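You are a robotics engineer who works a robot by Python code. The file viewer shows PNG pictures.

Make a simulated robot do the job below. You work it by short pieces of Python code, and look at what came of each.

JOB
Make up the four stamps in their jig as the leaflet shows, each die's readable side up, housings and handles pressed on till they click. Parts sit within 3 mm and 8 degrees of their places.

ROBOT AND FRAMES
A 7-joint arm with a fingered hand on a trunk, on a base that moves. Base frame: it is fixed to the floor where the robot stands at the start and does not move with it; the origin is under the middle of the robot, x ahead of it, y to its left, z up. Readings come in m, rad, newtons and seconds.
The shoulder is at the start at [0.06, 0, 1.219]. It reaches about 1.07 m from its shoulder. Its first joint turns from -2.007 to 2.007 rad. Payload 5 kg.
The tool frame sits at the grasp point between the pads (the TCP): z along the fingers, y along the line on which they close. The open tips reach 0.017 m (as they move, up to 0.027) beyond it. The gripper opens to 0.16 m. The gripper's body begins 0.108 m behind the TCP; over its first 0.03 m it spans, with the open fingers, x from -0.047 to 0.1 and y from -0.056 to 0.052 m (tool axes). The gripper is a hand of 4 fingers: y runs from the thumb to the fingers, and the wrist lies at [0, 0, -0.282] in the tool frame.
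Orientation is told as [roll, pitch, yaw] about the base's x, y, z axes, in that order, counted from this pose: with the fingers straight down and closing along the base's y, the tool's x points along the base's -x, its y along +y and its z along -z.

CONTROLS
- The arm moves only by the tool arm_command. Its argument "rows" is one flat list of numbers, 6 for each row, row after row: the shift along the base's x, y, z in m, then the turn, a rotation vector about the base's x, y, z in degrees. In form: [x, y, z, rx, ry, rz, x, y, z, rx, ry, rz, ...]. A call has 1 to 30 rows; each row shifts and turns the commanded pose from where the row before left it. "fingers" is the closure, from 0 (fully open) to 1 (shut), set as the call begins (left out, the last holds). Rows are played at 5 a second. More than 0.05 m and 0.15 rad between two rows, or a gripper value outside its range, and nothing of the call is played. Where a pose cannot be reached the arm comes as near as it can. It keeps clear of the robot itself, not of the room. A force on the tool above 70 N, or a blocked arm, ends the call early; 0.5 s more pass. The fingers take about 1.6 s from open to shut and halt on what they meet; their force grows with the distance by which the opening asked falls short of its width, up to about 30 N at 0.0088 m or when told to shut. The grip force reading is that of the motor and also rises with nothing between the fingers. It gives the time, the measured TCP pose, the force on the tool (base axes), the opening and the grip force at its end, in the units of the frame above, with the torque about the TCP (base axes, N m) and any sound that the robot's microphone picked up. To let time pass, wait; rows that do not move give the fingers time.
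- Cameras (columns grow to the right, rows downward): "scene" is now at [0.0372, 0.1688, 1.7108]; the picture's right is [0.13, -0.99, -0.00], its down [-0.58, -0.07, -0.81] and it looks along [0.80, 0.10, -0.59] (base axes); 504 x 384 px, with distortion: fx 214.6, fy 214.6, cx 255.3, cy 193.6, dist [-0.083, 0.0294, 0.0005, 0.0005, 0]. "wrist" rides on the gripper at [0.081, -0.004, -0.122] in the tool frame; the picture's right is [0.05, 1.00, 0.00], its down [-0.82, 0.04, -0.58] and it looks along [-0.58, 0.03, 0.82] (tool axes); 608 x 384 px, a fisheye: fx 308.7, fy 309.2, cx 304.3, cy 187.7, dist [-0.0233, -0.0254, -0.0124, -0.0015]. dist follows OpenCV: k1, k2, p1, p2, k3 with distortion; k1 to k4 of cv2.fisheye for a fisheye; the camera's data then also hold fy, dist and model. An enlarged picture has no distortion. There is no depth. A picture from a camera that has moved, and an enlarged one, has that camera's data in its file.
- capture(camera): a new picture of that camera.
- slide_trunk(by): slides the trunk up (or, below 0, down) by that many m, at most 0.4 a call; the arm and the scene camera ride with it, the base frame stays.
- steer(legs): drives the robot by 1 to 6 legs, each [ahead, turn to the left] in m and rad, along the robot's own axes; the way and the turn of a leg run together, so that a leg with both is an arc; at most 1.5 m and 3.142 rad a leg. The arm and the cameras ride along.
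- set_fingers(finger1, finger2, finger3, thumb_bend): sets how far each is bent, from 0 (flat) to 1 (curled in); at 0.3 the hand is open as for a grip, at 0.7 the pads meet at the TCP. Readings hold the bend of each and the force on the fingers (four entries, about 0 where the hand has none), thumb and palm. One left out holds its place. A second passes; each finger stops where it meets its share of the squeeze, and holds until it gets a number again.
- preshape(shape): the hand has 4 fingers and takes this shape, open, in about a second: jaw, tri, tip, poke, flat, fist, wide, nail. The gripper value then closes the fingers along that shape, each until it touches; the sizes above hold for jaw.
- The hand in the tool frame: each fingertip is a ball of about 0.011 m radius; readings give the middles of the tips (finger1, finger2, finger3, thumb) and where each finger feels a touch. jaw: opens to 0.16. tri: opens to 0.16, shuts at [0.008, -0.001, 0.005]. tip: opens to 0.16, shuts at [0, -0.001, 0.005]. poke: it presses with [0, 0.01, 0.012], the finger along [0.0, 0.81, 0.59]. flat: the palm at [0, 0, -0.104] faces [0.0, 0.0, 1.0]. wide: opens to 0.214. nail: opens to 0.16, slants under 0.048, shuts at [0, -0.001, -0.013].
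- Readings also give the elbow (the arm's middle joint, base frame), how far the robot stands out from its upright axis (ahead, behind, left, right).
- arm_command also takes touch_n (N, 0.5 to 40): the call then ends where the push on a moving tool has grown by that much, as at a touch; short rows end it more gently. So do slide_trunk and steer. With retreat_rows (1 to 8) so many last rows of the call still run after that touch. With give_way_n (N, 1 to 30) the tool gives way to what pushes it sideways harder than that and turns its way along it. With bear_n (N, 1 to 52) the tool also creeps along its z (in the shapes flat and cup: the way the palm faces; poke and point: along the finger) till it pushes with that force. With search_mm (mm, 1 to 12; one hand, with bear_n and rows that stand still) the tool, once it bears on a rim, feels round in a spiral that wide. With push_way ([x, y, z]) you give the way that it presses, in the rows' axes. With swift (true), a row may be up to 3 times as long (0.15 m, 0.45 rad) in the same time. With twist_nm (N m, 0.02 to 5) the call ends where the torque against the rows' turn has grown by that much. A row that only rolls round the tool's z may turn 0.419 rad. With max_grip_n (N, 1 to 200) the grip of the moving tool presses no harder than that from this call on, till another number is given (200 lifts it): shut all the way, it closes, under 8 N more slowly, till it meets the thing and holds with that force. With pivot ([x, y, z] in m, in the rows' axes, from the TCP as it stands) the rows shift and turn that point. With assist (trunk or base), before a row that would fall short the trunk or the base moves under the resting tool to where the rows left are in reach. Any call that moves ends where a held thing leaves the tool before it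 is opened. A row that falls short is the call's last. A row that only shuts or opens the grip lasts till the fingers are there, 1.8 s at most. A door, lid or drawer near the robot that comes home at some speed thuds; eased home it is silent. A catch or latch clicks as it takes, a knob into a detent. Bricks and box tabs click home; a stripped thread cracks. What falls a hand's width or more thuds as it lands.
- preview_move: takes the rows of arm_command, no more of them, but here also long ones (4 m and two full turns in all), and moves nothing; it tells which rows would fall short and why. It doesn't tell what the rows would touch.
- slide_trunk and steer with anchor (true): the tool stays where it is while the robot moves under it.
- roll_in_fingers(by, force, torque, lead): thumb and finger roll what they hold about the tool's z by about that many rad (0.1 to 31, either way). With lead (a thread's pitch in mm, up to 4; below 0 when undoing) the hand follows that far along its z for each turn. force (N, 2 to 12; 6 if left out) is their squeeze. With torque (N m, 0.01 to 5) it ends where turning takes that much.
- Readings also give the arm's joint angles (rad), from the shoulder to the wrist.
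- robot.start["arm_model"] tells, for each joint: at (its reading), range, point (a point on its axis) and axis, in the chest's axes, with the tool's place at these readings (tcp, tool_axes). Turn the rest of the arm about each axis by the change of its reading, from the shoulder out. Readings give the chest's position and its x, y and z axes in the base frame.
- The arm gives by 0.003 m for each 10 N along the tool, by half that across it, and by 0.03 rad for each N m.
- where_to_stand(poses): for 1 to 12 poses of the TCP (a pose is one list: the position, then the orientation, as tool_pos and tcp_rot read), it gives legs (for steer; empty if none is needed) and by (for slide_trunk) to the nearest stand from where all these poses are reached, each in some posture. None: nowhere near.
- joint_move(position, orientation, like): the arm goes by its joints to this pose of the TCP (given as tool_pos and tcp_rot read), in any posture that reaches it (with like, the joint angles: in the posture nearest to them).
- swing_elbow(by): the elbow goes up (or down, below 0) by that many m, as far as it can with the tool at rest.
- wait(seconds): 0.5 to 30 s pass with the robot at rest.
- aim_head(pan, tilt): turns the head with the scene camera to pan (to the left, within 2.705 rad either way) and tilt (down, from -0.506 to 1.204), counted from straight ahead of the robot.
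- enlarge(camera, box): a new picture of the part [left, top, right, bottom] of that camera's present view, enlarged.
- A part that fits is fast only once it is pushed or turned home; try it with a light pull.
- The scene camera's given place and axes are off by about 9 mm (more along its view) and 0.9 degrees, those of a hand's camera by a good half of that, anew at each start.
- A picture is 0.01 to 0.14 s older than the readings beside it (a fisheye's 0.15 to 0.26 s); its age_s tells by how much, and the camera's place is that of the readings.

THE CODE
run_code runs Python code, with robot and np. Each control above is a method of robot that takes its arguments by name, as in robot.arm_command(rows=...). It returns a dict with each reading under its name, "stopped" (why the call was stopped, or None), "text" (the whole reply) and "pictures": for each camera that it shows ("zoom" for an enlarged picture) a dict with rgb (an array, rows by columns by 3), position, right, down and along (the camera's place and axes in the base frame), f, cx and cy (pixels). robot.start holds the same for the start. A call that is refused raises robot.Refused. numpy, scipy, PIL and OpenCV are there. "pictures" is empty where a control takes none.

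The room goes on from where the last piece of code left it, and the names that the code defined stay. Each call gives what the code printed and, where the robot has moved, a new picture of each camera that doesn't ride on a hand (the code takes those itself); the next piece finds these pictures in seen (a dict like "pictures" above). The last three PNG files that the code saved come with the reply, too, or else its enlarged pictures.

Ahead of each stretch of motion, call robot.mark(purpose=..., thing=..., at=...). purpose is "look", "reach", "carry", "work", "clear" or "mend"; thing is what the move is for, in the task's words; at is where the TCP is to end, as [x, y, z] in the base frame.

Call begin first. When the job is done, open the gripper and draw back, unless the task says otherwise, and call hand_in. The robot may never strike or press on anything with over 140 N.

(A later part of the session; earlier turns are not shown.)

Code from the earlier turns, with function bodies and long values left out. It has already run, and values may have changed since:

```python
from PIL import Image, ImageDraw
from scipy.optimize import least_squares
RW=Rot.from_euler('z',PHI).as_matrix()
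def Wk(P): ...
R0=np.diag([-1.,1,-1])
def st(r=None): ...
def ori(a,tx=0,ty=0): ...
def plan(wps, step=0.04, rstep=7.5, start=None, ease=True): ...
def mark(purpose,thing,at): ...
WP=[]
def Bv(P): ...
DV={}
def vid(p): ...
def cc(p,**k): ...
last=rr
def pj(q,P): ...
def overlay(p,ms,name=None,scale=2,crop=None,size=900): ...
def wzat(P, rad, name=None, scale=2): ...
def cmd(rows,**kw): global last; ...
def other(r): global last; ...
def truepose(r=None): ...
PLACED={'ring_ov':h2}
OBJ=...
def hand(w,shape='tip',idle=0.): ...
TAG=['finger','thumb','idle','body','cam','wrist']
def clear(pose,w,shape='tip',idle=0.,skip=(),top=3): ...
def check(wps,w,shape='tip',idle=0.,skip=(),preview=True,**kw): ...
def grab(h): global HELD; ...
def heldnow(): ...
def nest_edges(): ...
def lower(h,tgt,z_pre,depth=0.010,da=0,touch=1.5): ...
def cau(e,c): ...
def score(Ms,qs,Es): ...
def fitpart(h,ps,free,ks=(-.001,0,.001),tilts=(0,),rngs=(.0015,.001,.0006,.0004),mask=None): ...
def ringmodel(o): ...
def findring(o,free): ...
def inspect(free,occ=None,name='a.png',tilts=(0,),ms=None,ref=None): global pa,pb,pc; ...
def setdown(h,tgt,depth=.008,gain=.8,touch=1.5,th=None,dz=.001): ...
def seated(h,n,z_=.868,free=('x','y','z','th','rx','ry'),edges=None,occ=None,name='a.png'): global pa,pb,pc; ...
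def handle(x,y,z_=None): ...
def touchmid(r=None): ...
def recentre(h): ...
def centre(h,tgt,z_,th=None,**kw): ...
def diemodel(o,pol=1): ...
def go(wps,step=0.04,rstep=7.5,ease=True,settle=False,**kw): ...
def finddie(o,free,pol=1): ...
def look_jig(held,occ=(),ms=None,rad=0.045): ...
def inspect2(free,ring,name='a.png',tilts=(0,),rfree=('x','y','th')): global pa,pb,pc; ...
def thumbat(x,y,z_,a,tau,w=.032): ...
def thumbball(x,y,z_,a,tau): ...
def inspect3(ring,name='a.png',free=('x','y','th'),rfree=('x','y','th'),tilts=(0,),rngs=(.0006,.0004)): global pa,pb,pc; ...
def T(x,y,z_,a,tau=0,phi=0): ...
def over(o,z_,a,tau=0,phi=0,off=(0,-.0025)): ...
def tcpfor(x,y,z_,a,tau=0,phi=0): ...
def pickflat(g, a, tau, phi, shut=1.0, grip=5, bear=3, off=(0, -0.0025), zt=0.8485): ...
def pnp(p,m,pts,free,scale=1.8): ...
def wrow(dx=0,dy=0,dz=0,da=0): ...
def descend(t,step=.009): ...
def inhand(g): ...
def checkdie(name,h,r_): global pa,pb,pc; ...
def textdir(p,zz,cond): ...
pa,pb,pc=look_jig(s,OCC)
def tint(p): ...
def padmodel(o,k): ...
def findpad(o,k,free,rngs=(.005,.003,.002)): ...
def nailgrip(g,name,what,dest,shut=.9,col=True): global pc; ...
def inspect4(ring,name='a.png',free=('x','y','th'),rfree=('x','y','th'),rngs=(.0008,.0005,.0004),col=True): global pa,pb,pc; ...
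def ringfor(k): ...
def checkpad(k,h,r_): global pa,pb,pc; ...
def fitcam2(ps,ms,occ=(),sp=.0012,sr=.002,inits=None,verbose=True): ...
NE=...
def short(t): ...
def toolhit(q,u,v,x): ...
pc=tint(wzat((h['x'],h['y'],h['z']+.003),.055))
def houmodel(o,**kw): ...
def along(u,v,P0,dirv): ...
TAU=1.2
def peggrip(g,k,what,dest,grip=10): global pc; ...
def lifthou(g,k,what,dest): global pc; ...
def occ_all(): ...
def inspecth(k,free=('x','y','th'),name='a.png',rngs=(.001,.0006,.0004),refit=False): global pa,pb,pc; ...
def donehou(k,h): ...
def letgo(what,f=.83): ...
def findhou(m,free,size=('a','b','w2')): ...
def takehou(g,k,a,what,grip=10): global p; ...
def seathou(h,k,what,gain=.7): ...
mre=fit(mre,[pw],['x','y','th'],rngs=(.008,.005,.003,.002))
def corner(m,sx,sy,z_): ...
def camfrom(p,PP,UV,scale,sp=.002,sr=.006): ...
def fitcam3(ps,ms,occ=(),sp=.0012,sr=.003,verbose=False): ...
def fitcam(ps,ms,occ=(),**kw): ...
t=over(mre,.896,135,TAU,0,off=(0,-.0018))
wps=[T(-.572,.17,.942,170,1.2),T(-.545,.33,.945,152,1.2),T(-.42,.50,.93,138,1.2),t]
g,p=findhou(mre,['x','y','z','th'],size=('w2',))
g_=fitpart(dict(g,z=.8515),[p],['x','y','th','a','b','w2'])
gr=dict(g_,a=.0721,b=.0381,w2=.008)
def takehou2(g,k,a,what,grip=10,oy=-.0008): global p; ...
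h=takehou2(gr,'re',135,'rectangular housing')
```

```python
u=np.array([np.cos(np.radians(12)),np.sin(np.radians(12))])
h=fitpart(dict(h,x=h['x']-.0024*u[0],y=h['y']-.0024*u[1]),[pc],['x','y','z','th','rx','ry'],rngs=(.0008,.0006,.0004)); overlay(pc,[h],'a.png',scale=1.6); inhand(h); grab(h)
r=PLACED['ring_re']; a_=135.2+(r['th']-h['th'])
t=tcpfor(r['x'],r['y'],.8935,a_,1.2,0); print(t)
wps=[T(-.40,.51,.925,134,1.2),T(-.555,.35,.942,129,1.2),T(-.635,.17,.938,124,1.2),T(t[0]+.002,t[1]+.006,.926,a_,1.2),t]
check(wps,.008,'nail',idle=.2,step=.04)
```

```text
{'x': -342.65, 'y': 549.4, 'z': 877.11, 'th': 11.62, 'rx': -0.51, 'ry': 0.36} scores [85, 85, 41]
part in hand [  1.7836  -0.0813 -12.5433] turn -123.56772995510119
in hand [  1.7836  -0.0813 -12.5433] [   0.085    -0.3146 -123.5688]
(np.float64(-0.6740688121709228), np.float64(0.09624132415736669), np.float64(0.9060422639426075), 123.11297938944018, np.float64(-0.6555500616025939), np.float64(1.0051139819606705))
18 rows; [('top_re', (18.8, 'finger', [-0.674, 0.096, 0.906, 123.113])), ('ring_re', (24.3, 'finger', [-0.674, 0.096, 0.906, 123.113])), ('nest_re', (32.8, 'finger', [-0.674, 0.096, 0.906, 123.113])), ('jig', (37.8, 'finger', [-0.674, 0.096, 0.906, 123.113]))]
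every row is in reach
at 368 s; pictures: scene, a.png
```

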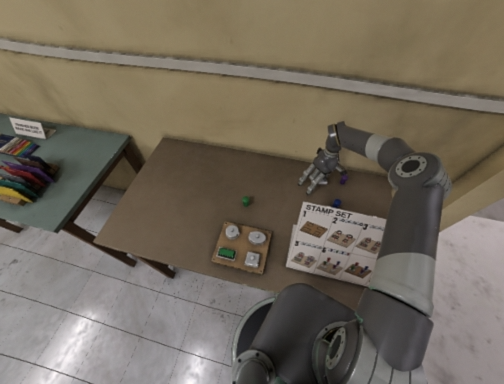

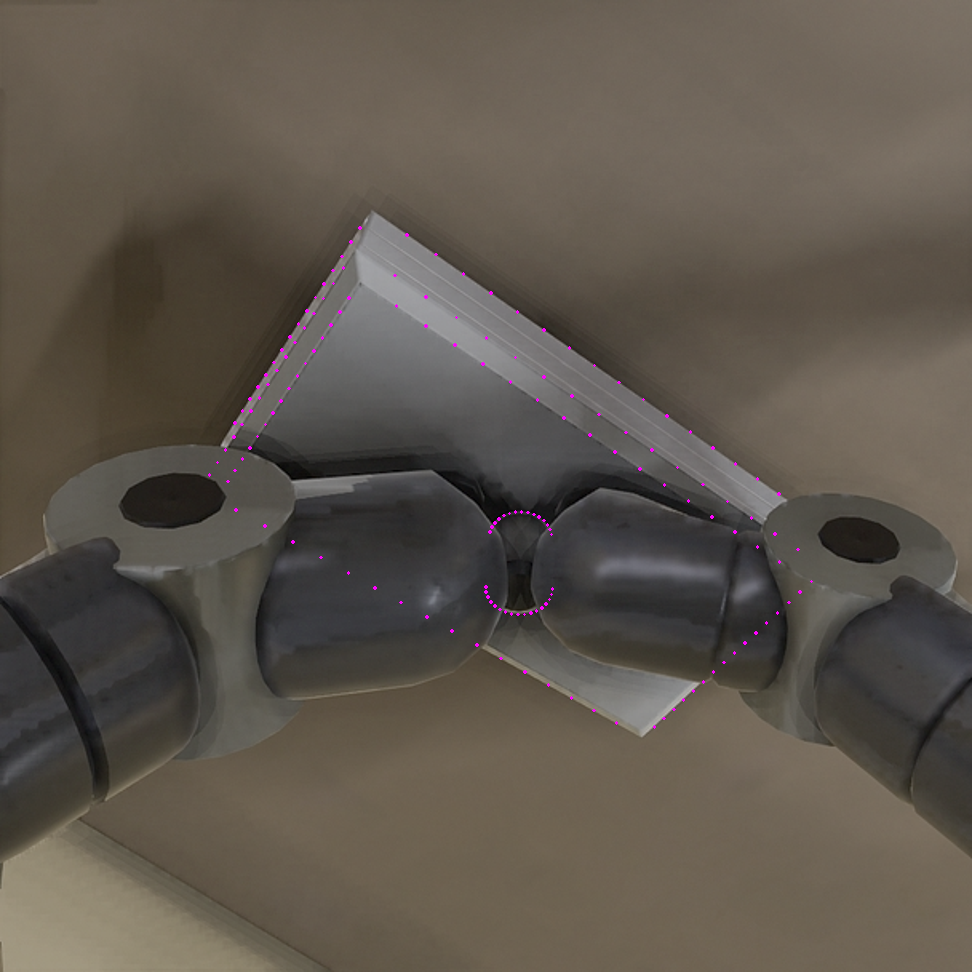

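```python
t=tcpfor(r['x'],r['y']+.0015,.8935,a_,1.2,0); wps[-1]=t
go(wps,step=.04,settle=True)
h=inspecth('re',free=('x','y','th','rx','ry'))
overlay(pb,NE,'b.png',scale=1.8)
```

```text
t 371.7 | p [-0.6736  0.0973  0.9063] e [ 1.  -1.   0.6] rpy [  1.3   0.1 123.1] F [ 0.7  0.9 -0.1] w 0.0042 grip 10.4
   tips [0.0006, 0.0127, -0.0117] [0.0, -0.0125, -0.015] idle [0.03, 0.0943, 0.0034] ff [0.0, 6.9, 0.0, 0.0, 6.9, 0.0] q [-0.557, 0.96, 0.834, 2.11, -1.428, 0.78, -0.403] elbow [-0.41  0.17  1.48] chest z 1.2814
   >> mean force: [0.29, -0.02, -0.48]
   >> touch: [-, [-0.0021, 0.0051, -0.0123], -, [-0.0006, -0.0034, -0.0116]]
cam dv mm [-1.91 -2.31 -0.52] mrad [-1.3  0.8 -3.2]
held {'x': -676.68, 'y': 96.35, 'z': 893.23} -0.64
{'x': -677.02, 'y': 96.49, 'z': 893.23, 'th': -0.82, 'rx': -1.11, 'ry': 1.26} scores [74]
ring -675.2 97.64 -0.46
at 372 s; pictures: scene, a.png, b.png
```

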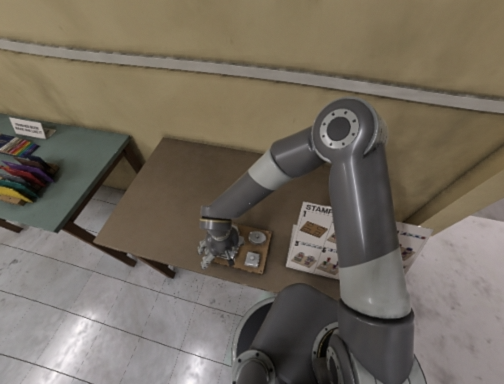

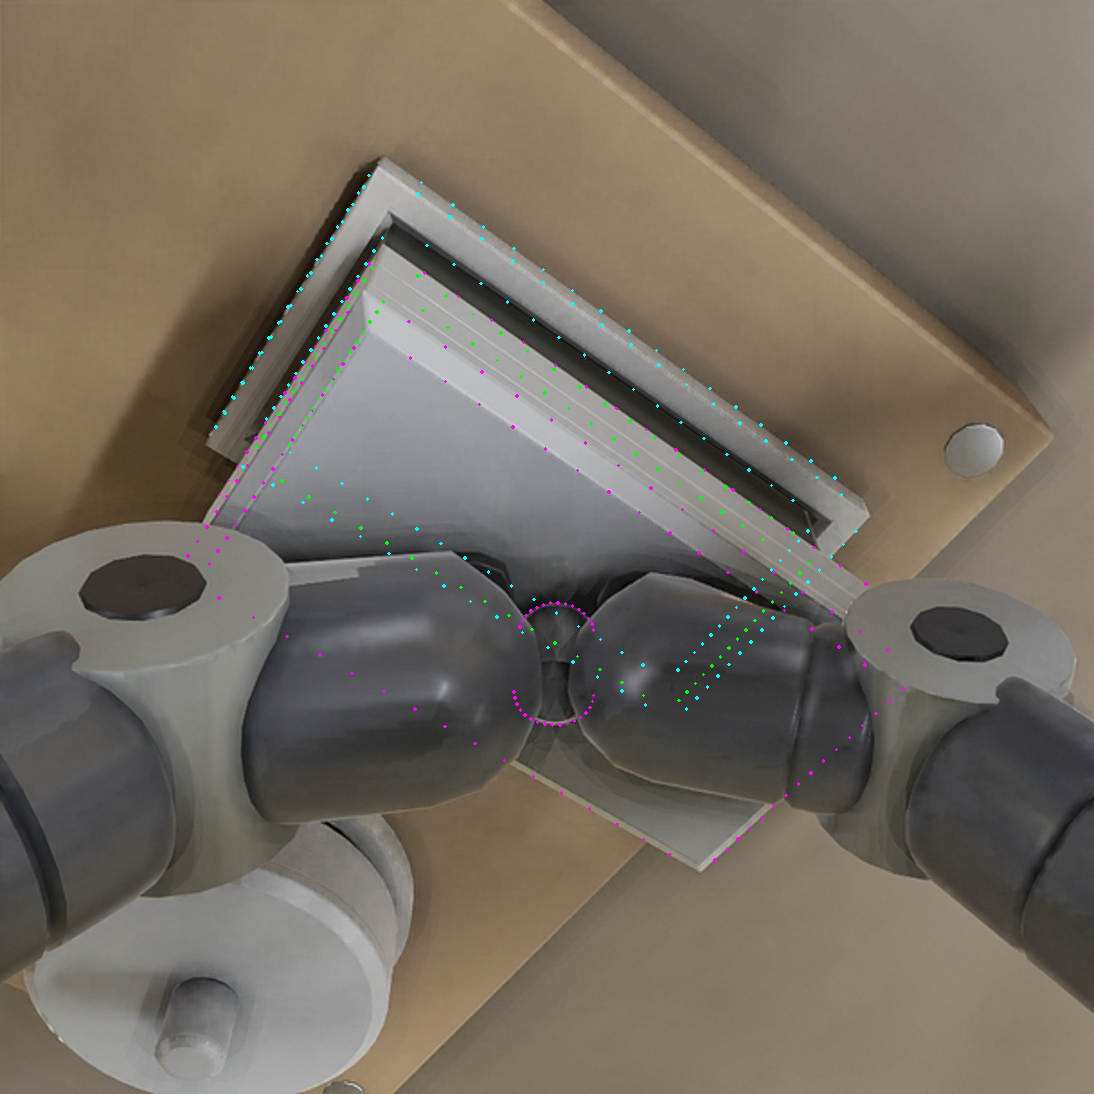

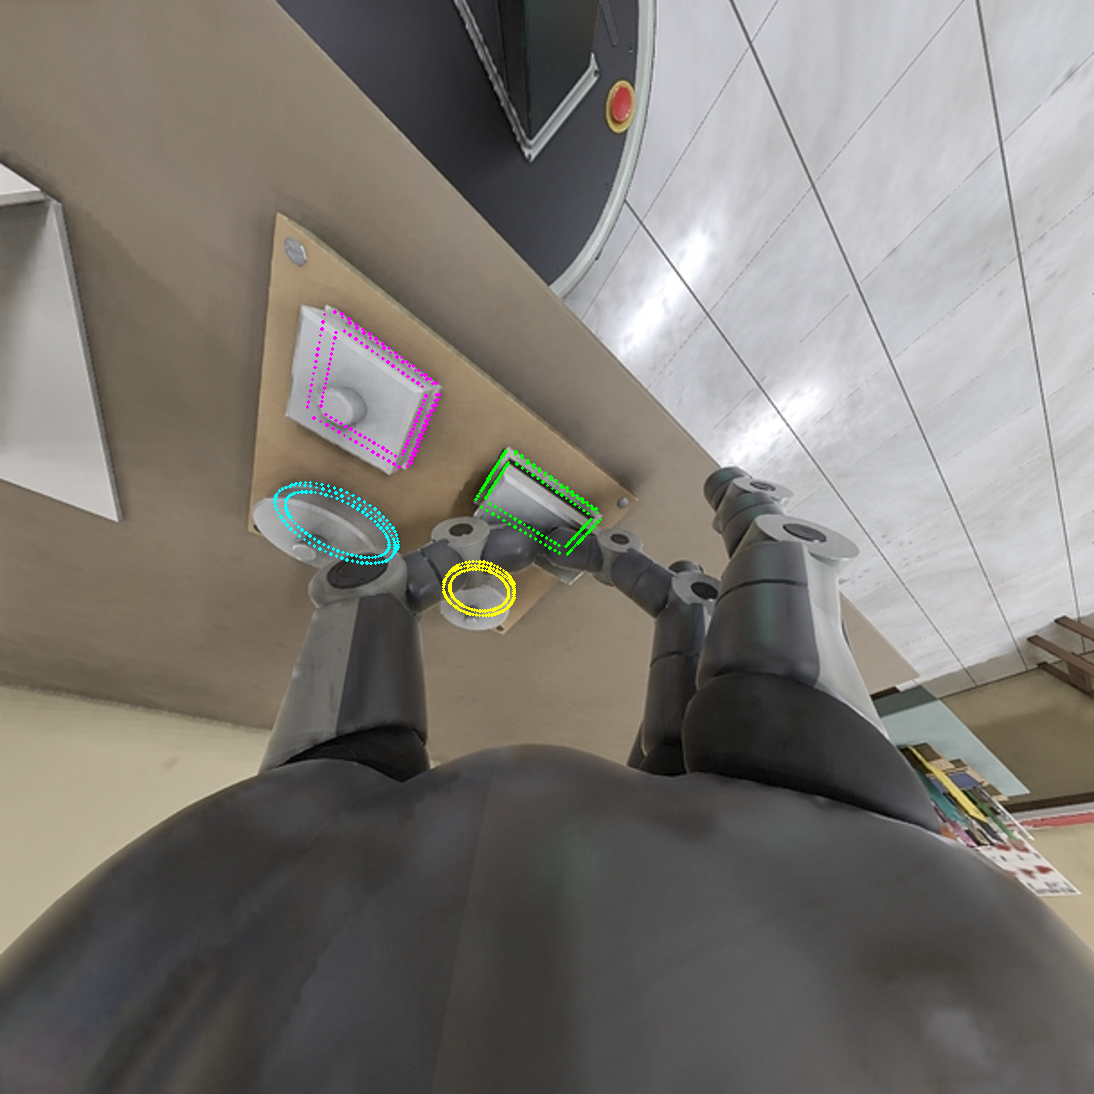

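```python
grab(h); d=.8*np.array([r['x']-h['x'],r['y']-h['y']]); da=.8*((r['th']-h['th']+45)%90-45)
rv=np.array([-.8*h['rx'],-.8*h['ry'],da]); sh=-np.cross(np.radians(rv),[0,0,-.0125])
row=list(RW@(np.r_[d,-.0015]+sh))+list(RW@rv); print(row, wrow(d[0],d[1],-.0015,da))
cmd([row]+[wrow(dz=-.003)]*2+[wrow(dz=-.0015)]*9,touch_n=2)
D0=DV[vid(pc)].copy()
h=inspecth('re',free=('x','y','th','rx','ry'))
```

```text
in hand [  2.0868   0.1292 -12.5479] [  -0.2727    0.1402 -123.7451]
[np.float64(-0.0007922451478557756), np.float64(-0.0011936019151605087), np.float64(-0.0015), np.float64(-1.2425636246672154), np.float64(0.5155683884351931), np.float64(0.28660880368393576)] [-0.0009 -0.0015 -0.0015  0.      0.      0.2866]
t 374.2 | p [-0.6728  0.0984  0.891 ] e [-0.7  0.8  5.7] rpy [  0.2  -0.2 123.1] F [-0.8  0.6  0.2] w 0.0045 grip 10.7
   tips [-0.0004, 0.0125, -0.0129] [0.0, -0.0125, -0.015] idle [0.03, 0.0943, 0.0034] ff [0.1, 7.7, 0.1, 0.0, 7.8, 0.1] q [-0.6, 0.981, 0.792, 2.098, -1.468, 0.775, -0.356] elbow [-0.43  0.17  1.47] chest z 1.2814
   >> touch: [-, [-0.002, 0.0046, -0.0129], -, [-0.0006, -0.0037, -0.0129]]
   >> stopped in row 10: the force on the tool changed by as much as was asked; the commanded pose now lies on the row's line, as far along as the tool got
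cam dv mm [-0.9  -1.99 -0.53] mrad [-1.5 -0.  -0.8]
held {'x': -675.05, 'y': 98.08, 'z': 877.92} -0.7
{'x': -675.04, 'y': 98.08, 'z': 877.92, 'th': -0.51, 'rx': -0.6, 'ry': 0.17} scores [68]
ring -675.2 97.64 -0.46
at 374 s; pictures: scene, a.png
```

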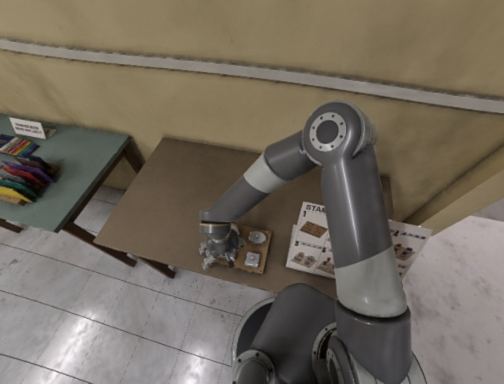

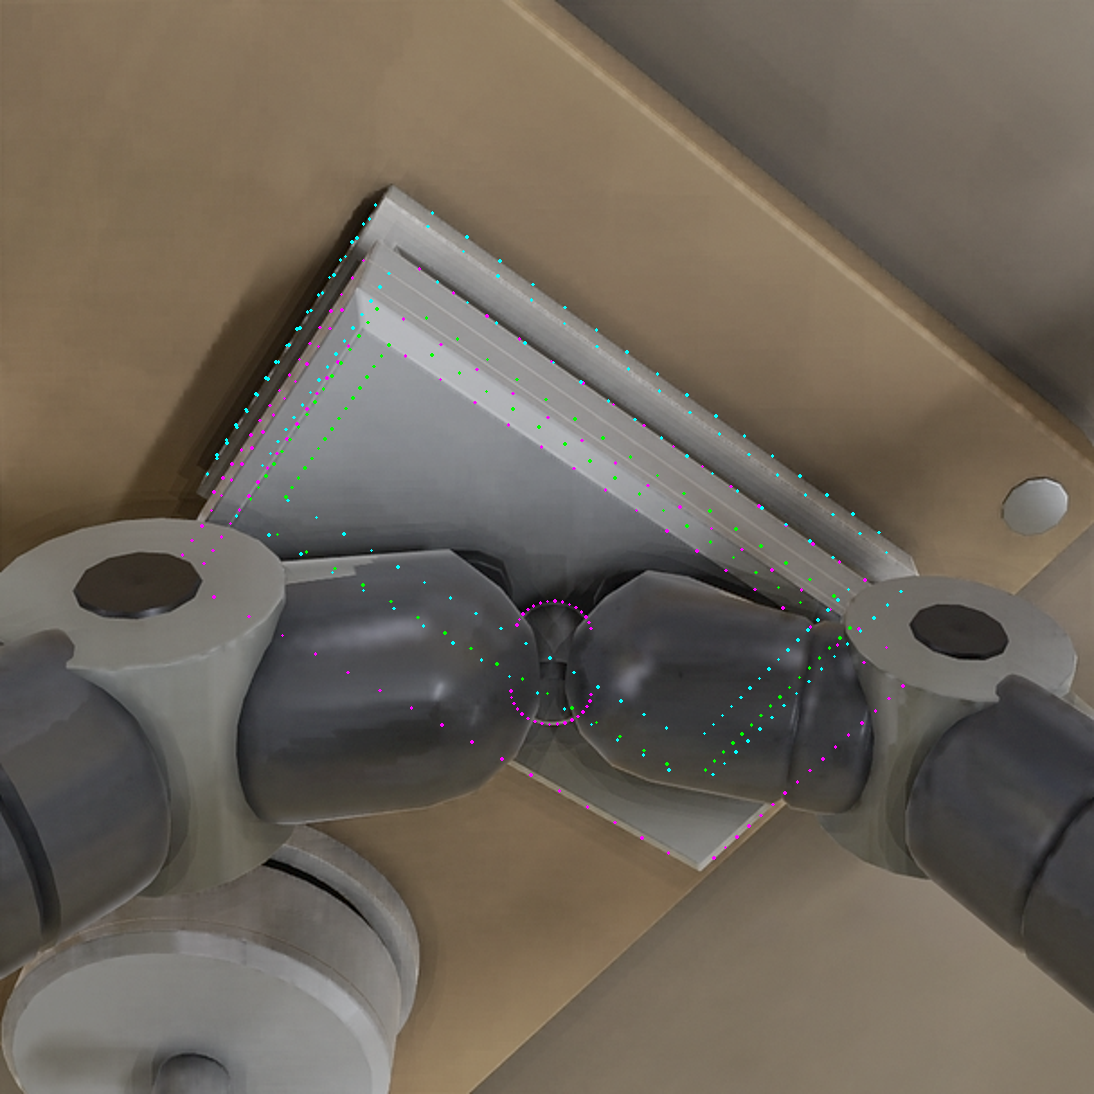

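```python
mark('work','rectangular housing',(r['x'],r['y'],.888)); grab(h)
cmd([[0]*6]*5,bear_n=16)
h=inspecth('re',free=('x','y','z','th','rx','ry'),rngs=(.002,.001,.0006,.0004))
```

```text
in hand [  2.0828   0.121  -12.5479] [  -0.5654   -0.0707 -123.5566]
t 375.4 | p [-0.6725  0.0979  0.8896] e [ 0.9 -1.4 -2.8] rpy [  0.2  -0.3 123.1] F [ 0.5  0.3 15.7] w 0.0072 grip 9.9
   tips [0.0002, 0.0127, -0.0141] [-0.0003, -0.0132, -0.0162] idle [0.03, 0.0943, 0.0034] ff [0.0, 15.6, 0.0, 0.0, 15.9, 0.1] q [-0.606, 0.984, 0.785, 2.096, -1.478, 0.766, -0.344] elbow [-0.43  0.17  1.47] chest z 1.2814
   >> mean force: [-0.51, -0.26, 10.54]
   >> touch: [-, [-0.0015, 0.0089, -0.008], -, [-0.001, -0.0072, -0.0085]]
   >> heard: snap
cam dv mm [-1.21 -2.22 -1.52] mrad [-1.6  0.6 -1.3]
held {'x': -675.01, 'y': 97.4, 'z': 875.53} -0.51
{'x': -675.01, 'y': 97.4, 'z': 877.25, 'th': -0.56, 'rx': -0.22, 'ry': 0.2} scores [75]
ring -675.2 97.64 -0.46
at 375 s; pictures: scene, a.png
```

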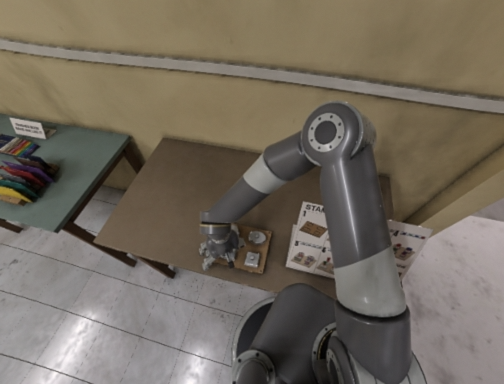

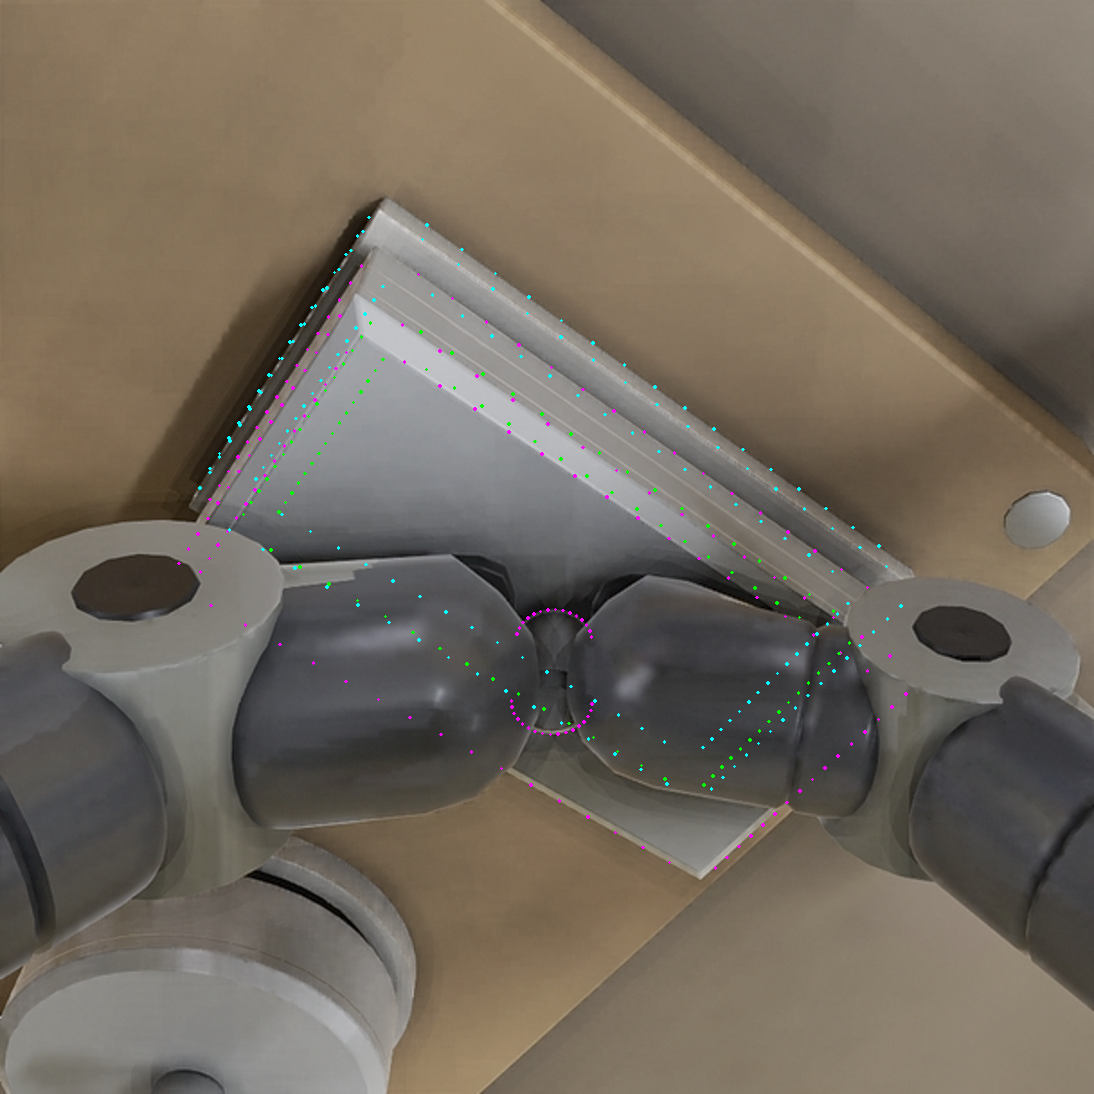

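```python
donehou('re',h)
print(TAG)
np.set_printoptions(linewidth=160)
for sh,w in (('tip',.032),('nail',.018)):
    S=hand(w,sh,0); print(sh); print(S[(S[:,4]==TAG.index('thumb'))|(S[:,4]==TAG.index('finger'))] if isinstance(TAG,list) else S[:20])
for k in ('han_re','han_ov','han_sq','han_ro'): print(k,OBJ[k])
for k in ('re','sq','ov','ro'): print(k,{q:round(float(PLACED['hou_'+k][q]),4) for q in ('x','y','z','th','h','h1','h2','w2')})
```

```text
['finger', 'thumb', 'idle', 'body', 'cam', 'wrist']
tip
[[ 0.      0.0265  0.0065  0.012   0.    ]
 [ 0.      0.0309  0.0006  0.0123  0.    ]
 [ 0.      0.0354 -0.0053  0.0125  0.    ]
 [ 0.      0.0398 -0.0111  0.0128  0.    ]
 [ 0.      0.0442 -0.017   0.013   0.    ]
 [ 0.      0.0442 -0.017   0.013   0.    ]
 [ 0.      0.0479 -0.0275  0.0138  0.    ]
 [ 0.      0.0516 -0.038   0.0145  0.    ]
 [ 0.      0.0553 -0.0485  0.0152  0.    ]
 [ 0.      0.0591 -0.059   0.016   0.    ]
 [ 0.      0.0591 -0.059   0.016   0.    ]
 [ 0.      0.0543 -0.0722  0.016   0.    ]
 [ 0.      0.0495 -0.0855  0.016   0.    ]
 [ 0.      0.0448 -0.0988  0.016   0.    ]
 [ 0.      0.04   -0.112   0.016   0.    ]
 [ 0.     -0.0285  0.005   0.0135  1.    ]
 [ 0.     -0.0313 -0.001   0.0141  1.    ]
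 [ 0.     -0.0341 -0.007   0.0147  1.    ]
 [ 0.     -0.037  -0.013   0.0154  1.    ]
 [ 0.     -0.0398 -0.019   0.016   1.    ]
 [ 0.     -0.0398 -0.019   0.016   1.    ]
 [ 0.     -0.0457 -0.0292  0.0168  1.    ]
 [ 0.     -0.0517 -0.0395  0.0175  1.    ]
 [ 0.     -0.0576 -0.0497  0.0182  1.    ]
 [ 0.     -0.0636 -0.06    0.019   1.    ]
 [ 0.     -0.0636 -0.06    0.019   1.    ]
 [ 0.     -0.0577 -0.0737  0.0187  1.    ]
 [ 0.     -0.0518 -0.0875  0.0185  1.    ]
 [ 0.     -0.0459 -0.1013  0.0182  1.    ]
 [ 0.     -0.04   -0.115   0.018   1.    ]]
nail
[[ 0.      0.0195 -0.011   0.0115  0.    ]
 [ 0.      0.0254 -0.0141  0.0119  0.    ]
 [ 0.      0.0312 -0.0173  0.0123  0.    ]
 [ 0.      0.0371 -0.0204  0.0126  0.    ]
 [ 0.      0.043  -0.0236  0.013   0.    ]
 [ 0.      0.043  -0.0236  0.013   0.    ]
 [ 0.      0.0488 -0.0332  0.0138  0.    ]
 [ 0.      0.0545 -0.0428  0.0145  0.    ]
 [ 0.      0.0602 -0.0524  0.0152  0.    ]
 [ 0.      0.066  -0.062   0.016   0.    ]
 [ 0.      0.066  -0.062   0.016   0.    ]
 [ 0.      0.0595 -0.0745  0.016   0.    ]
 [ 0.      0.053  -0.087   0.016   0.    ]
 [ 0.      0.0465 -0.0995  0.016   0.    ]
 [ 0.      0.04   -0.112   0.016   0.    ]
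 [ 0.     -0.0205 -0.014   0.0125  1.    ]
 [ 0.     -0.0267 -0.0159  0.0129  1.    ]
 [ 0.     -0.033  -0.0177  0.0133  1.    ]
 [ 0.     -0.0393 -0.0196  0.0136  1.    ]
 [ 0.     -0.0455 -0.0215  0.014   1.    ]
 [ 0.     -0.0455 -0.0215  0.014   1.    ]
 [ 0.     -0.0524 -0.0314  0.0152  1.    ]
 [ 0.     -0.0592 -0.0412  0.0165  1.    ]
 [ 0.     -0.0661 -0.0511  0.0177  1.    ]
 [ 0.     -0.073  -0.061   0.019   1.    ]
 [ 0.     -0.073  -0.061   0.019   1.    ]
 [ 0.     -0.0647 -0.0745  0.0187  1.    ]
 [ 0.     -0.0565 -0.088   0.0185  1.    ]
 [ 0.     -0.0483 -0.1015  0.0182  1.    ]
 [ 0.     -0.04   -0.115   0.018   1.    ]]
han_re {'kind': 'e', 'x': -0.6606, 'y': 0.3502, 'th': 0, 'a': 0.033, 'b': 0, 'h': 0.05, 'z': 0.85}
han_ov {'kind': 'e', 'x': -0.2535627280606082, 'y': 0.4315714496842696, 'th': 0, 'a': 0.033, 'b': 0, 'h': 0.05, 'z': 0.85}
han_sq {'kind': 'e', 'x': -0.22132334639092466, 'y': 0.5829904919418205, 'th': 0, 'a': 0.033, 'b': 0, 'h': 0.05, 'z': 0.85}
han_ro {'kind': 'e', 'x': -0.085, 'y': 0.04, 'th': 0, 'a': 0.033, 'b': 0, 'h': 0.05, 'z': 0.85}
re {'x': -0.675, 'y': 0.0974, 'z': 0.8772, 'th': -0.5601, 'h': 0.014, 'h1': 0.016, 'h2': 0.0268, 'w2': 0.008}
sq {'x': -0.5684, 'y': 0.0953, 'z': 0.8771, 'th': 89.0974, 'h': 0.014, 'h1': 0.016, 'h2': 0.0268, 'w2': 0.0136}
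ov {'x': -0.5701, 'y': 0.1882, 'z': 0.8759, 'th': -0.18, 'h': 0.0139, 'h1': 0.0159, 'h2': 0.0268, 'w2': 0.0119}
ro {'x': -0.6781, 'y': 0.1901, 'z': 0.8762, 'th': 6.0156, 'h': 0.014, 'h1': 0.016, 'h2': 0.0268, 'w2': 0.0098}
at 375 s; pictures: none, as the robot has not moved
```

```python
letgo('rectangular housing',.85)
hg=OBJ['han_re']
t=T(hg['x'],hg['y'],.932,123,0)
wps=[T(-.672,.14,.936,123,0),T(-.664,.27,.940,123,0),t]
check(wps,.024,'nail',0,step=.045)
print(clear(t,.16,'tip',0,(),4))
pw=wzat((hg['x'],hg['y'],.875),.04); Image.fromarray(pw['rgb']).save('a.png')
```

```text
t 377.0 | p [-0.6726  0.0978  0.9112] e [-0.2 -0.4 -6.9] rpy [  0.2  -0.2 123.1] F [0.4 0.2 0. ] w 0.0257 grip 0.0
   tips [0.0002, 0.0228, -0.0118] [0.0002, -0.0257, -0.0143] idle [0.0306, 0.1239, -0.0142] ff [0.0, 0.0, 0.0, 0.0, 0.1, 0.1] q [-0.578, 0.939, 0.824, 2.112, -1.422, 0.792, -0.398] elbow [-0.42  0.16  1.49] chest z 1.2814
8 rows; [('dpeg_re', (13.0, 'finger', [-0.673, 0.098, 0.911, 123.111])), ('done_re', (18.8, 'finger', [-0.673, 0.098, 0.911, 123.111])), ('ring_re', (29.3, 'finger', [-0.673, 0.098, 0.911, 123.111])), ('han_re', (31.9, 'finger', [-0.661, 0.35, 0.932, 123.0]))]
every row is in reach
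[(66.3, 'han_re', 'finger'), (72.8, 'jig', 'idle'), (77.4, 'done_ro', 'idle'), (86.7, 'ring_ro', 'idle')]
at 377 s; pictures: scene, a.png
```

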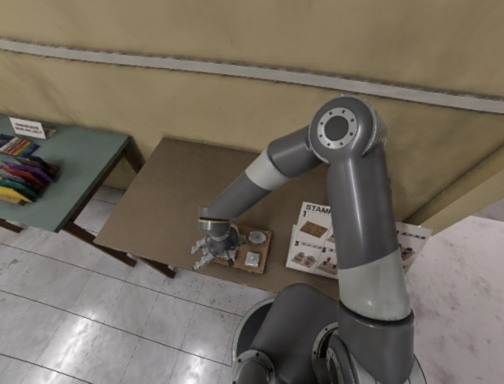

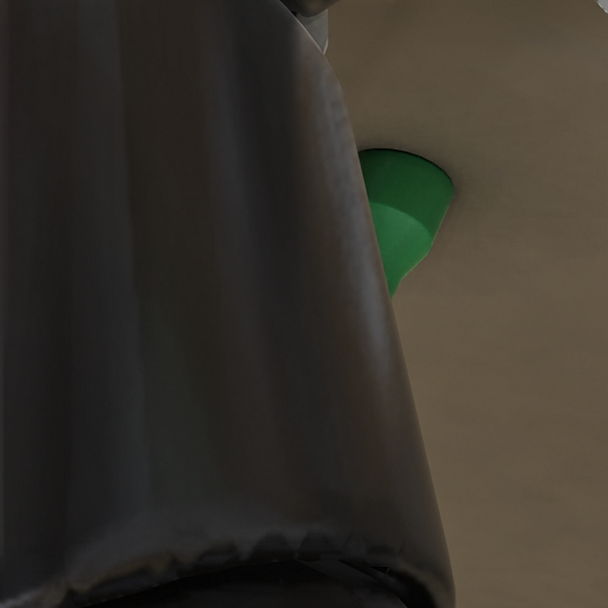

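```python
mark('reach','green handle',(hg['x'],hg['y'],.878))
go(wps,step=.045,settle=True)
other(robot.preshape(shape='tip'))
p=wzat((hg['x'],hg['y'],.875),.045); Image.fromarray(p['rgb']).resize((1094,1094),Image.BICUBIC).save('a.png')
```

```text
t 379.0 | p [-0.6606  0.3501  0.9321] e [ 0.  -0.2  0.1] rpy [  0.1  -0.  123. ] F [-0.3  0.1  0.5] w 0.0244 grip 0.2
   tips [0.0002, 0.0228, -0.0118] [0.0002, -0.0257, -0.0143] idle [0.0306, 0.1239, -0.0142] ff [0.1, 0.0, 0.0, 0.0, 0.1, 0.0] q [-0.396, 1.114, 0.817, 1.527, -1.241, 1.089, -1.227] elbow [-0.36  0.21  1.43] chest z 1.2814
   >> mean force: [0.56, -0.62, -0.04]
t 379.9 | p [-0.6606  0.3501  0.932 ] e [ 0.1 -0.2 -0.1] rpy [  0.1  -0.1 123. ] F [ 0.8  0.3 -0.1] w 0.1601 grip 0.0
   tips [0.0003, 0.0891, 0.0077] [0.0, -0.0897, 0.0053] idle [0.0306, 0.1239, -0.0142] ff [0.0, 0.0, 0.0, 0.1, 0.0, 0.0] q [-0.396, 1.112, 0.817, 1.529, -1.243, 1.087, -1.223] elbow [-0.36  0.21  1.43] chest z 1.2814
at 380 s; pictures: scene, a.png
```

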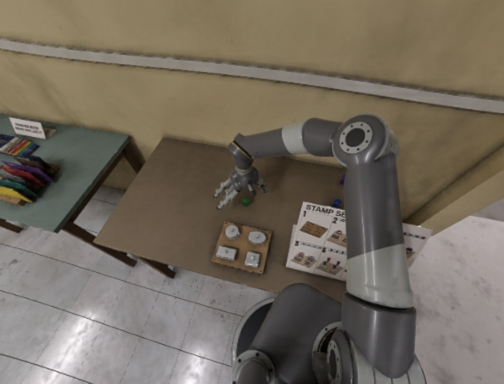

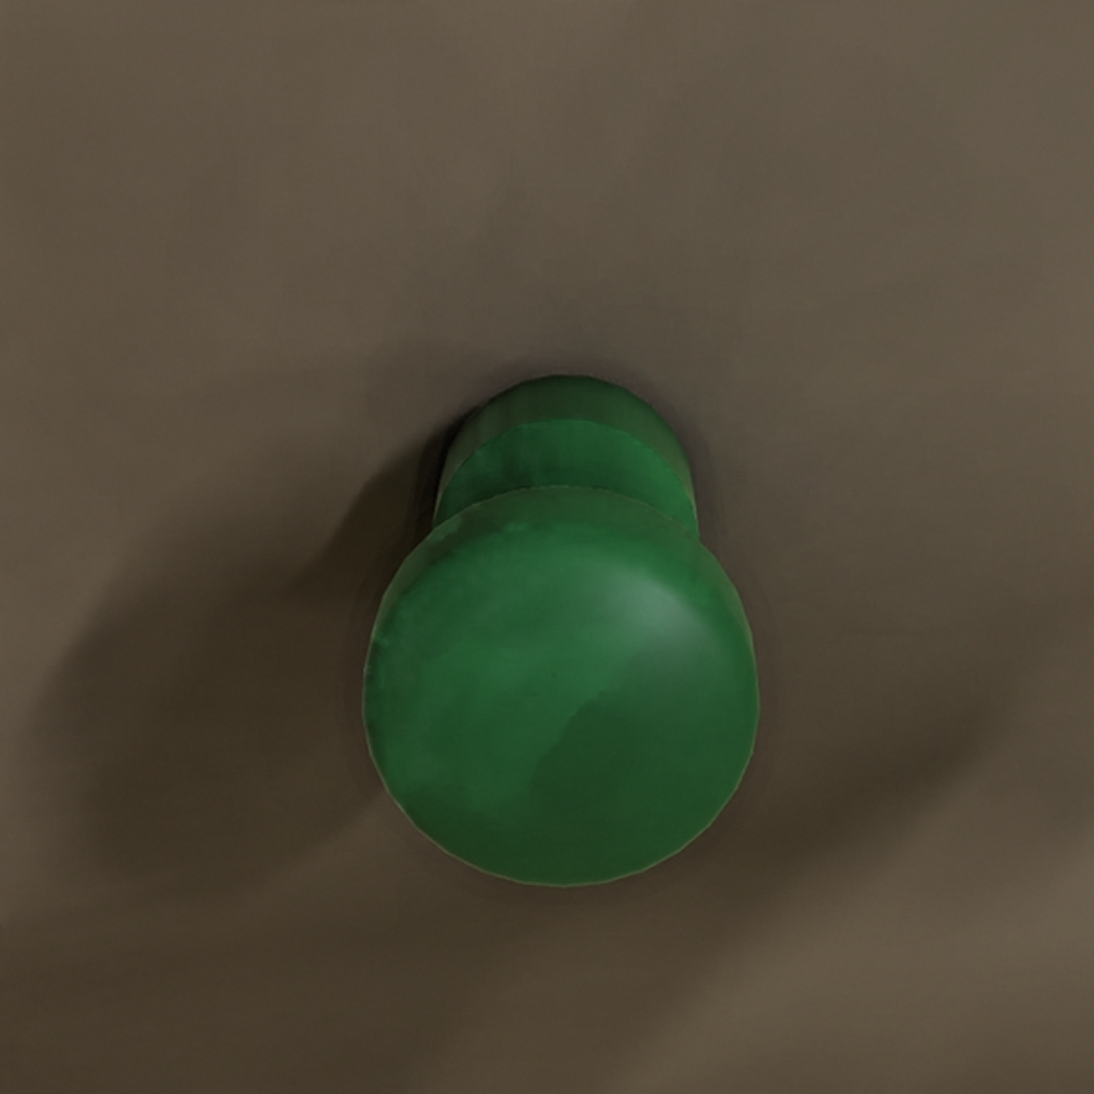

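```python
z1=robot.enlarge(camera='scene',box=[226,184,266,216])['pictures']['zoom']; Image.fromarray(z1['rgb']).save('a.png')
print(len(WP),type(WP[0]))
out=[]
for i,w_ in enumerate(WP):
    try:
        q=cc(w_); P=np.array([[hg['x'],hg['y'],.875]]); uv=pj(q,P)[0]; c=Wk(q['position']); v=P[0]-c
        if 10<uv[0]<w_['rgb'].shape[1]-10 and 10<uv[1]<w_['rgb'].shape[0]-10 and np.dot(Bv(P)[0]-q['position'],q['along'])>0:
            px=w_['rgb'][int(uv[1]),int(uv[0])].astype(int)
            if px[1]>px[0]+15: out.append((i,round(np.degrees(np.arccos(-v[2]/np.linalg.norm(v)))),round(q['f']/np.linalg.norm(v)*.05),uv.round()))
    except Exception as e: pass
print(out)
```

```text
27 <class 'dict'>
[(1, 45, 39, array([462., 193.])), (2, 26, 120, array([450.,  40.])), (3, 47, 74, array([276., 248.])), (6, 76, 24, array([596., 278.])), (8, 36, 122, array([123., 106.])), (9, 39, 126, array([115., 122.])), (10, 39, 126, array([116., 122.])), (11, 33, 110, array([140., 100.])), (12, 63, 52, array([585., 184.])), (17, 50, 74, array([565.,  40.])), (19, 45, 80, array([545.,  36.])), (20, 78, 24, array([ 16., 297.])), (24, 36, 87, array([104.,  23.]))]
at 380 s; pictures: a.png
```

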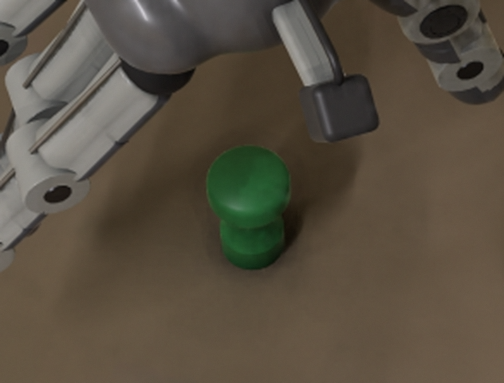

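```python
import cv2
from scipy.ndimage import gaussian_filter
PROF=np.array([[0,12],[13,12],[21,9],[26,9],[40,16],[46,16],[49,12],[50,6]])*1e-3
def cmask(p,k):
    I=gaussian_filter(p['rgb'].astype(float),(.8,.8,0))+4; R_,G_,B_=np.log(I).transpose(2,0,1)
    s={'re':G_-R_,'ov':B_-R_,'sq':B_-G_,'ro':R_-G_}[k]
    return s
def hcontour(p,k,thr=None):
    s=cmask(p,k); hi=np.percentile(s,97); lo=np.median(s); thr=thr or lo+.33*(hi-lo)
    S4=cv2.resize(s,None,fx=3,fy=3,interpolation=cv2.INTER_CUBIC); M=(S4>thr).astype(np.uint8)
    cs,_=cv2.findContours(M,cv2.RETR_EXTERNAL,cv2.CHAIN_APPROX_NONE); big=max(cv2.contourArea(c) for c in cs)
    C=np.concatenate([c[:,0] for c in cs if cv2.contourArea(c)>.05*big]).astype(float); C=(C[::9]+.5)/3-.5
    return C
def rays(p,C):
    q=cc(p); d=((C[:,0]-q['cx'])/q['f'])[:,None]*q['right']+((C[:,1]-q['cy'])/q['f'])[:,None]*q['down']+q['along']
    return Wk(q['position']),d@RW
def sil(m,o,D,prof):
    Rm=ori(0,m.get('rx',0),m.get('ry',0)).inv(); o2=Rm.apply(o-[m['x'],m['y'],m['z']]); D2=Rm.apply(D)
    zs=np.unique(np.r_[np.linspace(0,prof[-1,0],60),prof[:,0]]); rs=np.interp(zs,prof[:,0],prof[:,1])
    tt=(zs[None]-o2[2])/D2[:,2:3]; rad=np.hypot(o2[0]+tt*D2[:,0:1],o2[1]+tt*D2[:,1:2])-rs
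    return rad.min(1),zs[rad.argmin(1)]
def fithan(m,p,k,free,prof=None,prior=None,thr=None,name='a.png',scale=1.8,extra=()):
    prof=PROF if prof is None else prof; C=hcontour(p,k,thr); o,D=rays(p,C); sc={'x':1e-3,'y':1e-3,'z':1e-3,'rx':1.,'ry':1.}
    prior=prior or {}; x=np.array([m.get(f,0)/sc[f] for f in free]); x0=x.copy()
    mm=lambda x:dict(m,**{f:float(v*sc[f]) for f,v in zip(free,x)})
    for c_ in (2.,1.,.5,.25):
        def f(x):
            d=sil(mm(x),o,D,prof)[0]*1e3
            return np.r_[np.sign(d)*np.sqrt(np.log1p((d/c_)**2))*c_/.25*.3,[(x[i]-x0[i])/prior[f_] for i,f_ in enumerate(free) if f_ in prior]]
        x=least_squares(f,x,diff_step=None,x_scale=1.,max_nfev=30).x
    m2=mm(x); d,zz=sil(m2,o,D,prof); good=abs(d)<.0004
    print({f:round(m2[f]/sc[f],2) for f in free},'inl',good.sum(),'/',len(d),'foot',(good&(zz<.014)).sum(),'rms',(np.sqrt((d[good]**2).mean())*1e3).round(2))
    if name:
        im=cv2.resize(p['rgb'],None,fx=scale,fy=scale,interpolation=cv2.INTER_CUBIC).copy()
        for (u,v),g0 in zip((C+.5)*scale,good): cv2.circle(im,(int(u),int(v)),1,(255,255,0) if g0 else (255,0,255),-1)
        an=np.linspace(0,2*np.pi,48,endpoint=False); q=cc(p)
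        circ=[(ori(0,m2.get('rx',0),m2.get('ry',0)).apply(np.c_[r_*np.cos(an),r_*np.sin(an),z_+0*an])+[m2['x'],m2['y'],m2['z']],(0,255,255)) for z_,r_ in prof[[0,1,4]]]
        circ+=[(np.c_[c[0]+c[3]*np.cos(an),c[1]+c[3]*np.sin(an),c[2]+0*an],(255,128,0)) for c in extra]
        for P,col in circ:
            for u,v in (pj(q,P)+.5)*scale: cv2.circle(im,(int(u),int(v)),1,col,-1)
        Image.fromarray(im).save(name)
    return m2,(d,zz,C)
hm=dict(x=hg['x'],y=hg['y'],z=.851,rx=0.,ry=0.)
hm,(d,zz,C)=fithan(hm,p,'re',['x','y','z'])
for z0,z1 in ((0,.002),(.002,.014),(.014,.038),(.038,.042),(.042,.0455),(.0455,.047),(.047,.051)):
    s_=(zz>=z0)&(zz<z1); print(z0,s_.sum(),(np.median(d[s_])*1e3).round(2) if s_.any() else '')
```

```text
{'x': -661.12, 'y': 349.41, 'z': 853.19} inl 236 / 243 foot 77 rms 0.19
0 64 0.1
0.002 15 0.31
0.014 0 
0.038 44 -0.12
0.042 8 -0.25
0.0455 112 -0.07
0.047 0
at 380 s; pictures: a.png
```

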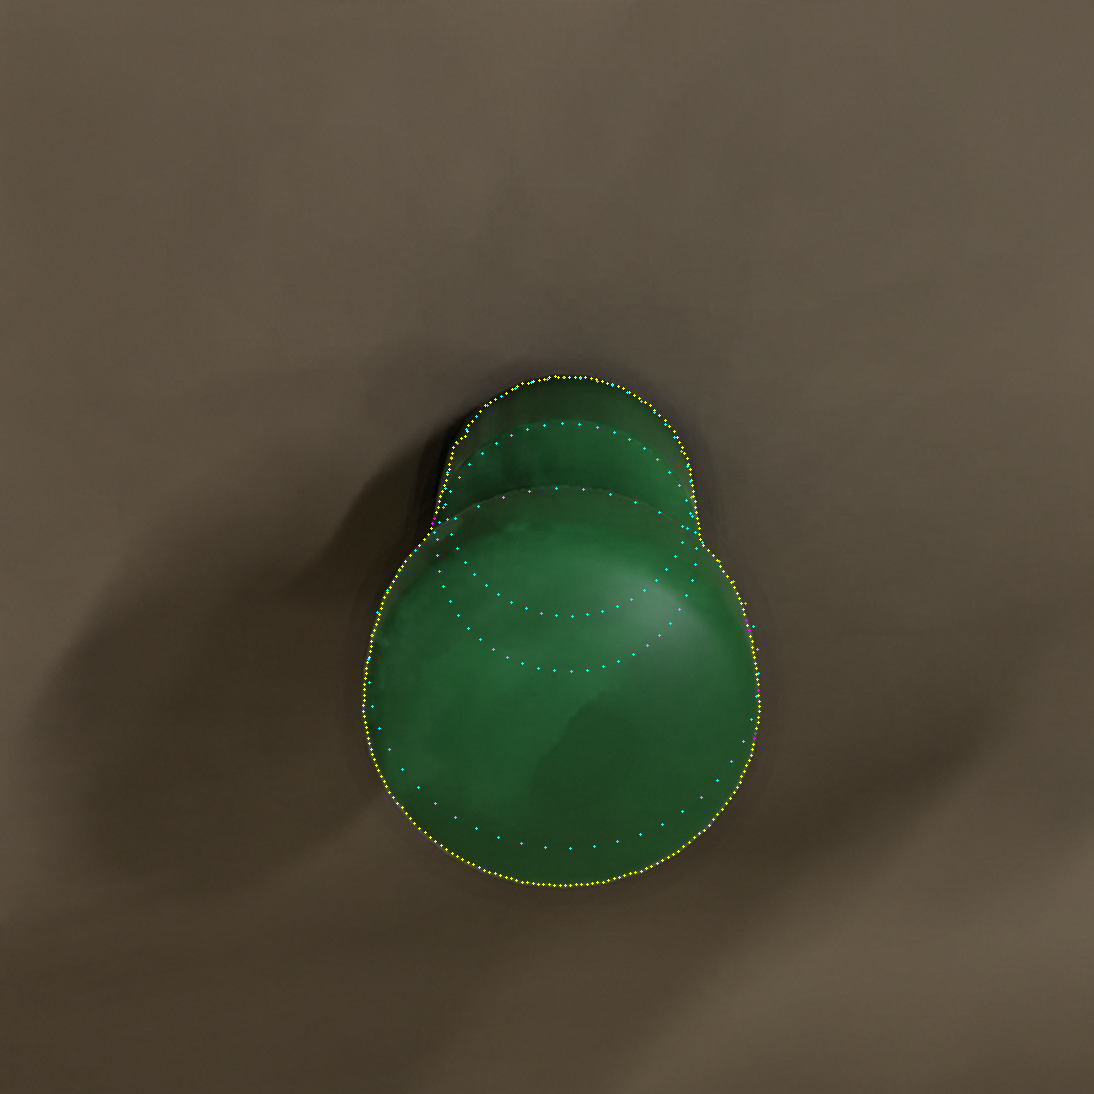

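```python
C1=hcontour(p,'re'); o1,D1=rays(p,C1)
C2=hcontour(pw,'re',thr=.25); C2=C2[(C2[:,0]>385)|((C2[:,1]<160)&(C2[:,0]>365))]; C2=C2[(C2[:,0]-(358+(C2[:,1]-150)*.235))>8]; o2,D2=rays(pw,C2); print(len(C2))
def prof_of(x): return np.array([[0,x[0]],[x[1],x[0]],[x[2],x[3]],[max(x[2]+.1,27),x[3]],[x[4],x[5]],[x[6],x[5]],[x[6]+3,12],[x[6]+4,6]])*1e-3
x0=np.r_[12,13,21,9,40,16,46,hm['x']*1e3,hm['y']*1e3,0,0]
def f(x):
    pr=prof_of(x); m=dict(x=x[7]*1e-3,y=x[8]*1e-3,z=.8512)
    return np.r_[sil(m,o1,D1,pr)[0]*1e3,sil(dict(m,x=m['x']+x[9]*1e-3,y=m['y']+x[10]*1e-3),o2,D2,pr)[0]*1e3,(x[:7]-x0[:7])*.03,x[9:]*.05]
s=least_squares(f,x0,loss='soft_l1',f_scale=.2); print(s.x.round(2),np.sqrt((s.fun**2).mean()))
dd,zz=sil(dict(x=(s.x[7]+s.x[9])*1e-3,y=(s.x[8]+s.x[10])*1e-3,z=.8512),o2,D2,prof_of(s.x)); print(np.c_[zz,dd][::4].T.round(4)*1e3)
```

```text
66
[  12.39   13.48   20.38    9.43   38.46   15.86   46.78 -661.6   350.23   -0.05    8.98] 0.1005306169799322
[[ 0.  21.5 17.2 13.8 12.9  9.5  6.9  3.4  0.9  0.   0.   0.   0.   0.   0.   0.   0. ]
 [ 0.1  0.   0.  -0.   0.2 -0.1 -0.1 -0.   0.  -0.  -0.1  0.   0.  -0.   0.   0.  -0. ]]
at 380 s; pictures: none, as the robot has not moved
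```

```python
PROF=np.array([[0,12.4],[13.5,12.4],[20.5,9.4],[26,9.4],[38.5,15.9],[46.7,15.9],[49.5,12],[50.5,6]])*1e-3
hm=dict(x=-.6616,y=.3502,z=.8512,rx=0.,ry=0.)
t=over(hm,.8805,123,0,0,off=(0,-.001)); print(t)
go([(t[0],t[1],.91)+t[3:],t],step=.012,settle=True,fingers=.72)
def tipsW(r=None):
    r=r or last; pt,Rt=truepose(r); F=np.array(r['fingertips'])[[1,3]]
    return pt+Rt.apply(F@R0)
p=wzat((hm['x'],hm['y'],.875),.05)
TP=tipsW(); print(TP)
hm2,_=fithan(hm,p,'re',['x','y','z'],prior={'z':1.},extra=[(*c,.011) for c in TP]); inhand(dict(hm2,th=0))
```

```text
(np.float64(-0.6624386705679454), np.float64(0.349655360964985), 0.8805, 123, np.float64(-0.0), np.float64(0.0))
t 382.0 | p [-0.6625  0.3496  0.8809] e [-0.2 -0.2  1.5] rpy [ -0.1  -0.  123. ] F [ 0.2 -0.2 -0.2] w 0.0522 grip 2.6
   tips [-0.0002, 0.0335, 0.0069] [-0.0004, -0.043, 0.0039] idle [0.0306, 0.1239, -0.0142] ff [0.1, 0.0, 0.1, 0.0, 0.1, 0.1] q [-0.438, 1.192, 0.763, 1.492, -1.271, 1.026, -1.178] elbow [-0.37  0.21  1.4 ] chest z 1.2814
   >> mean force: [0.36, -0.09, -0.18]
[[-0.6907  0.3315  0.874 ]
 [-0.6267  0.3734  0.8771]]
{'x': -661.67, 'y': 351.62, 'z': 851.17} inl 209 / 225 foot 75 rms 0.16
part in hand [  1.2448  -1.7546 -29.7738] turn -123.03457577985255
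at 382 s; pictures: scene, a.png
```

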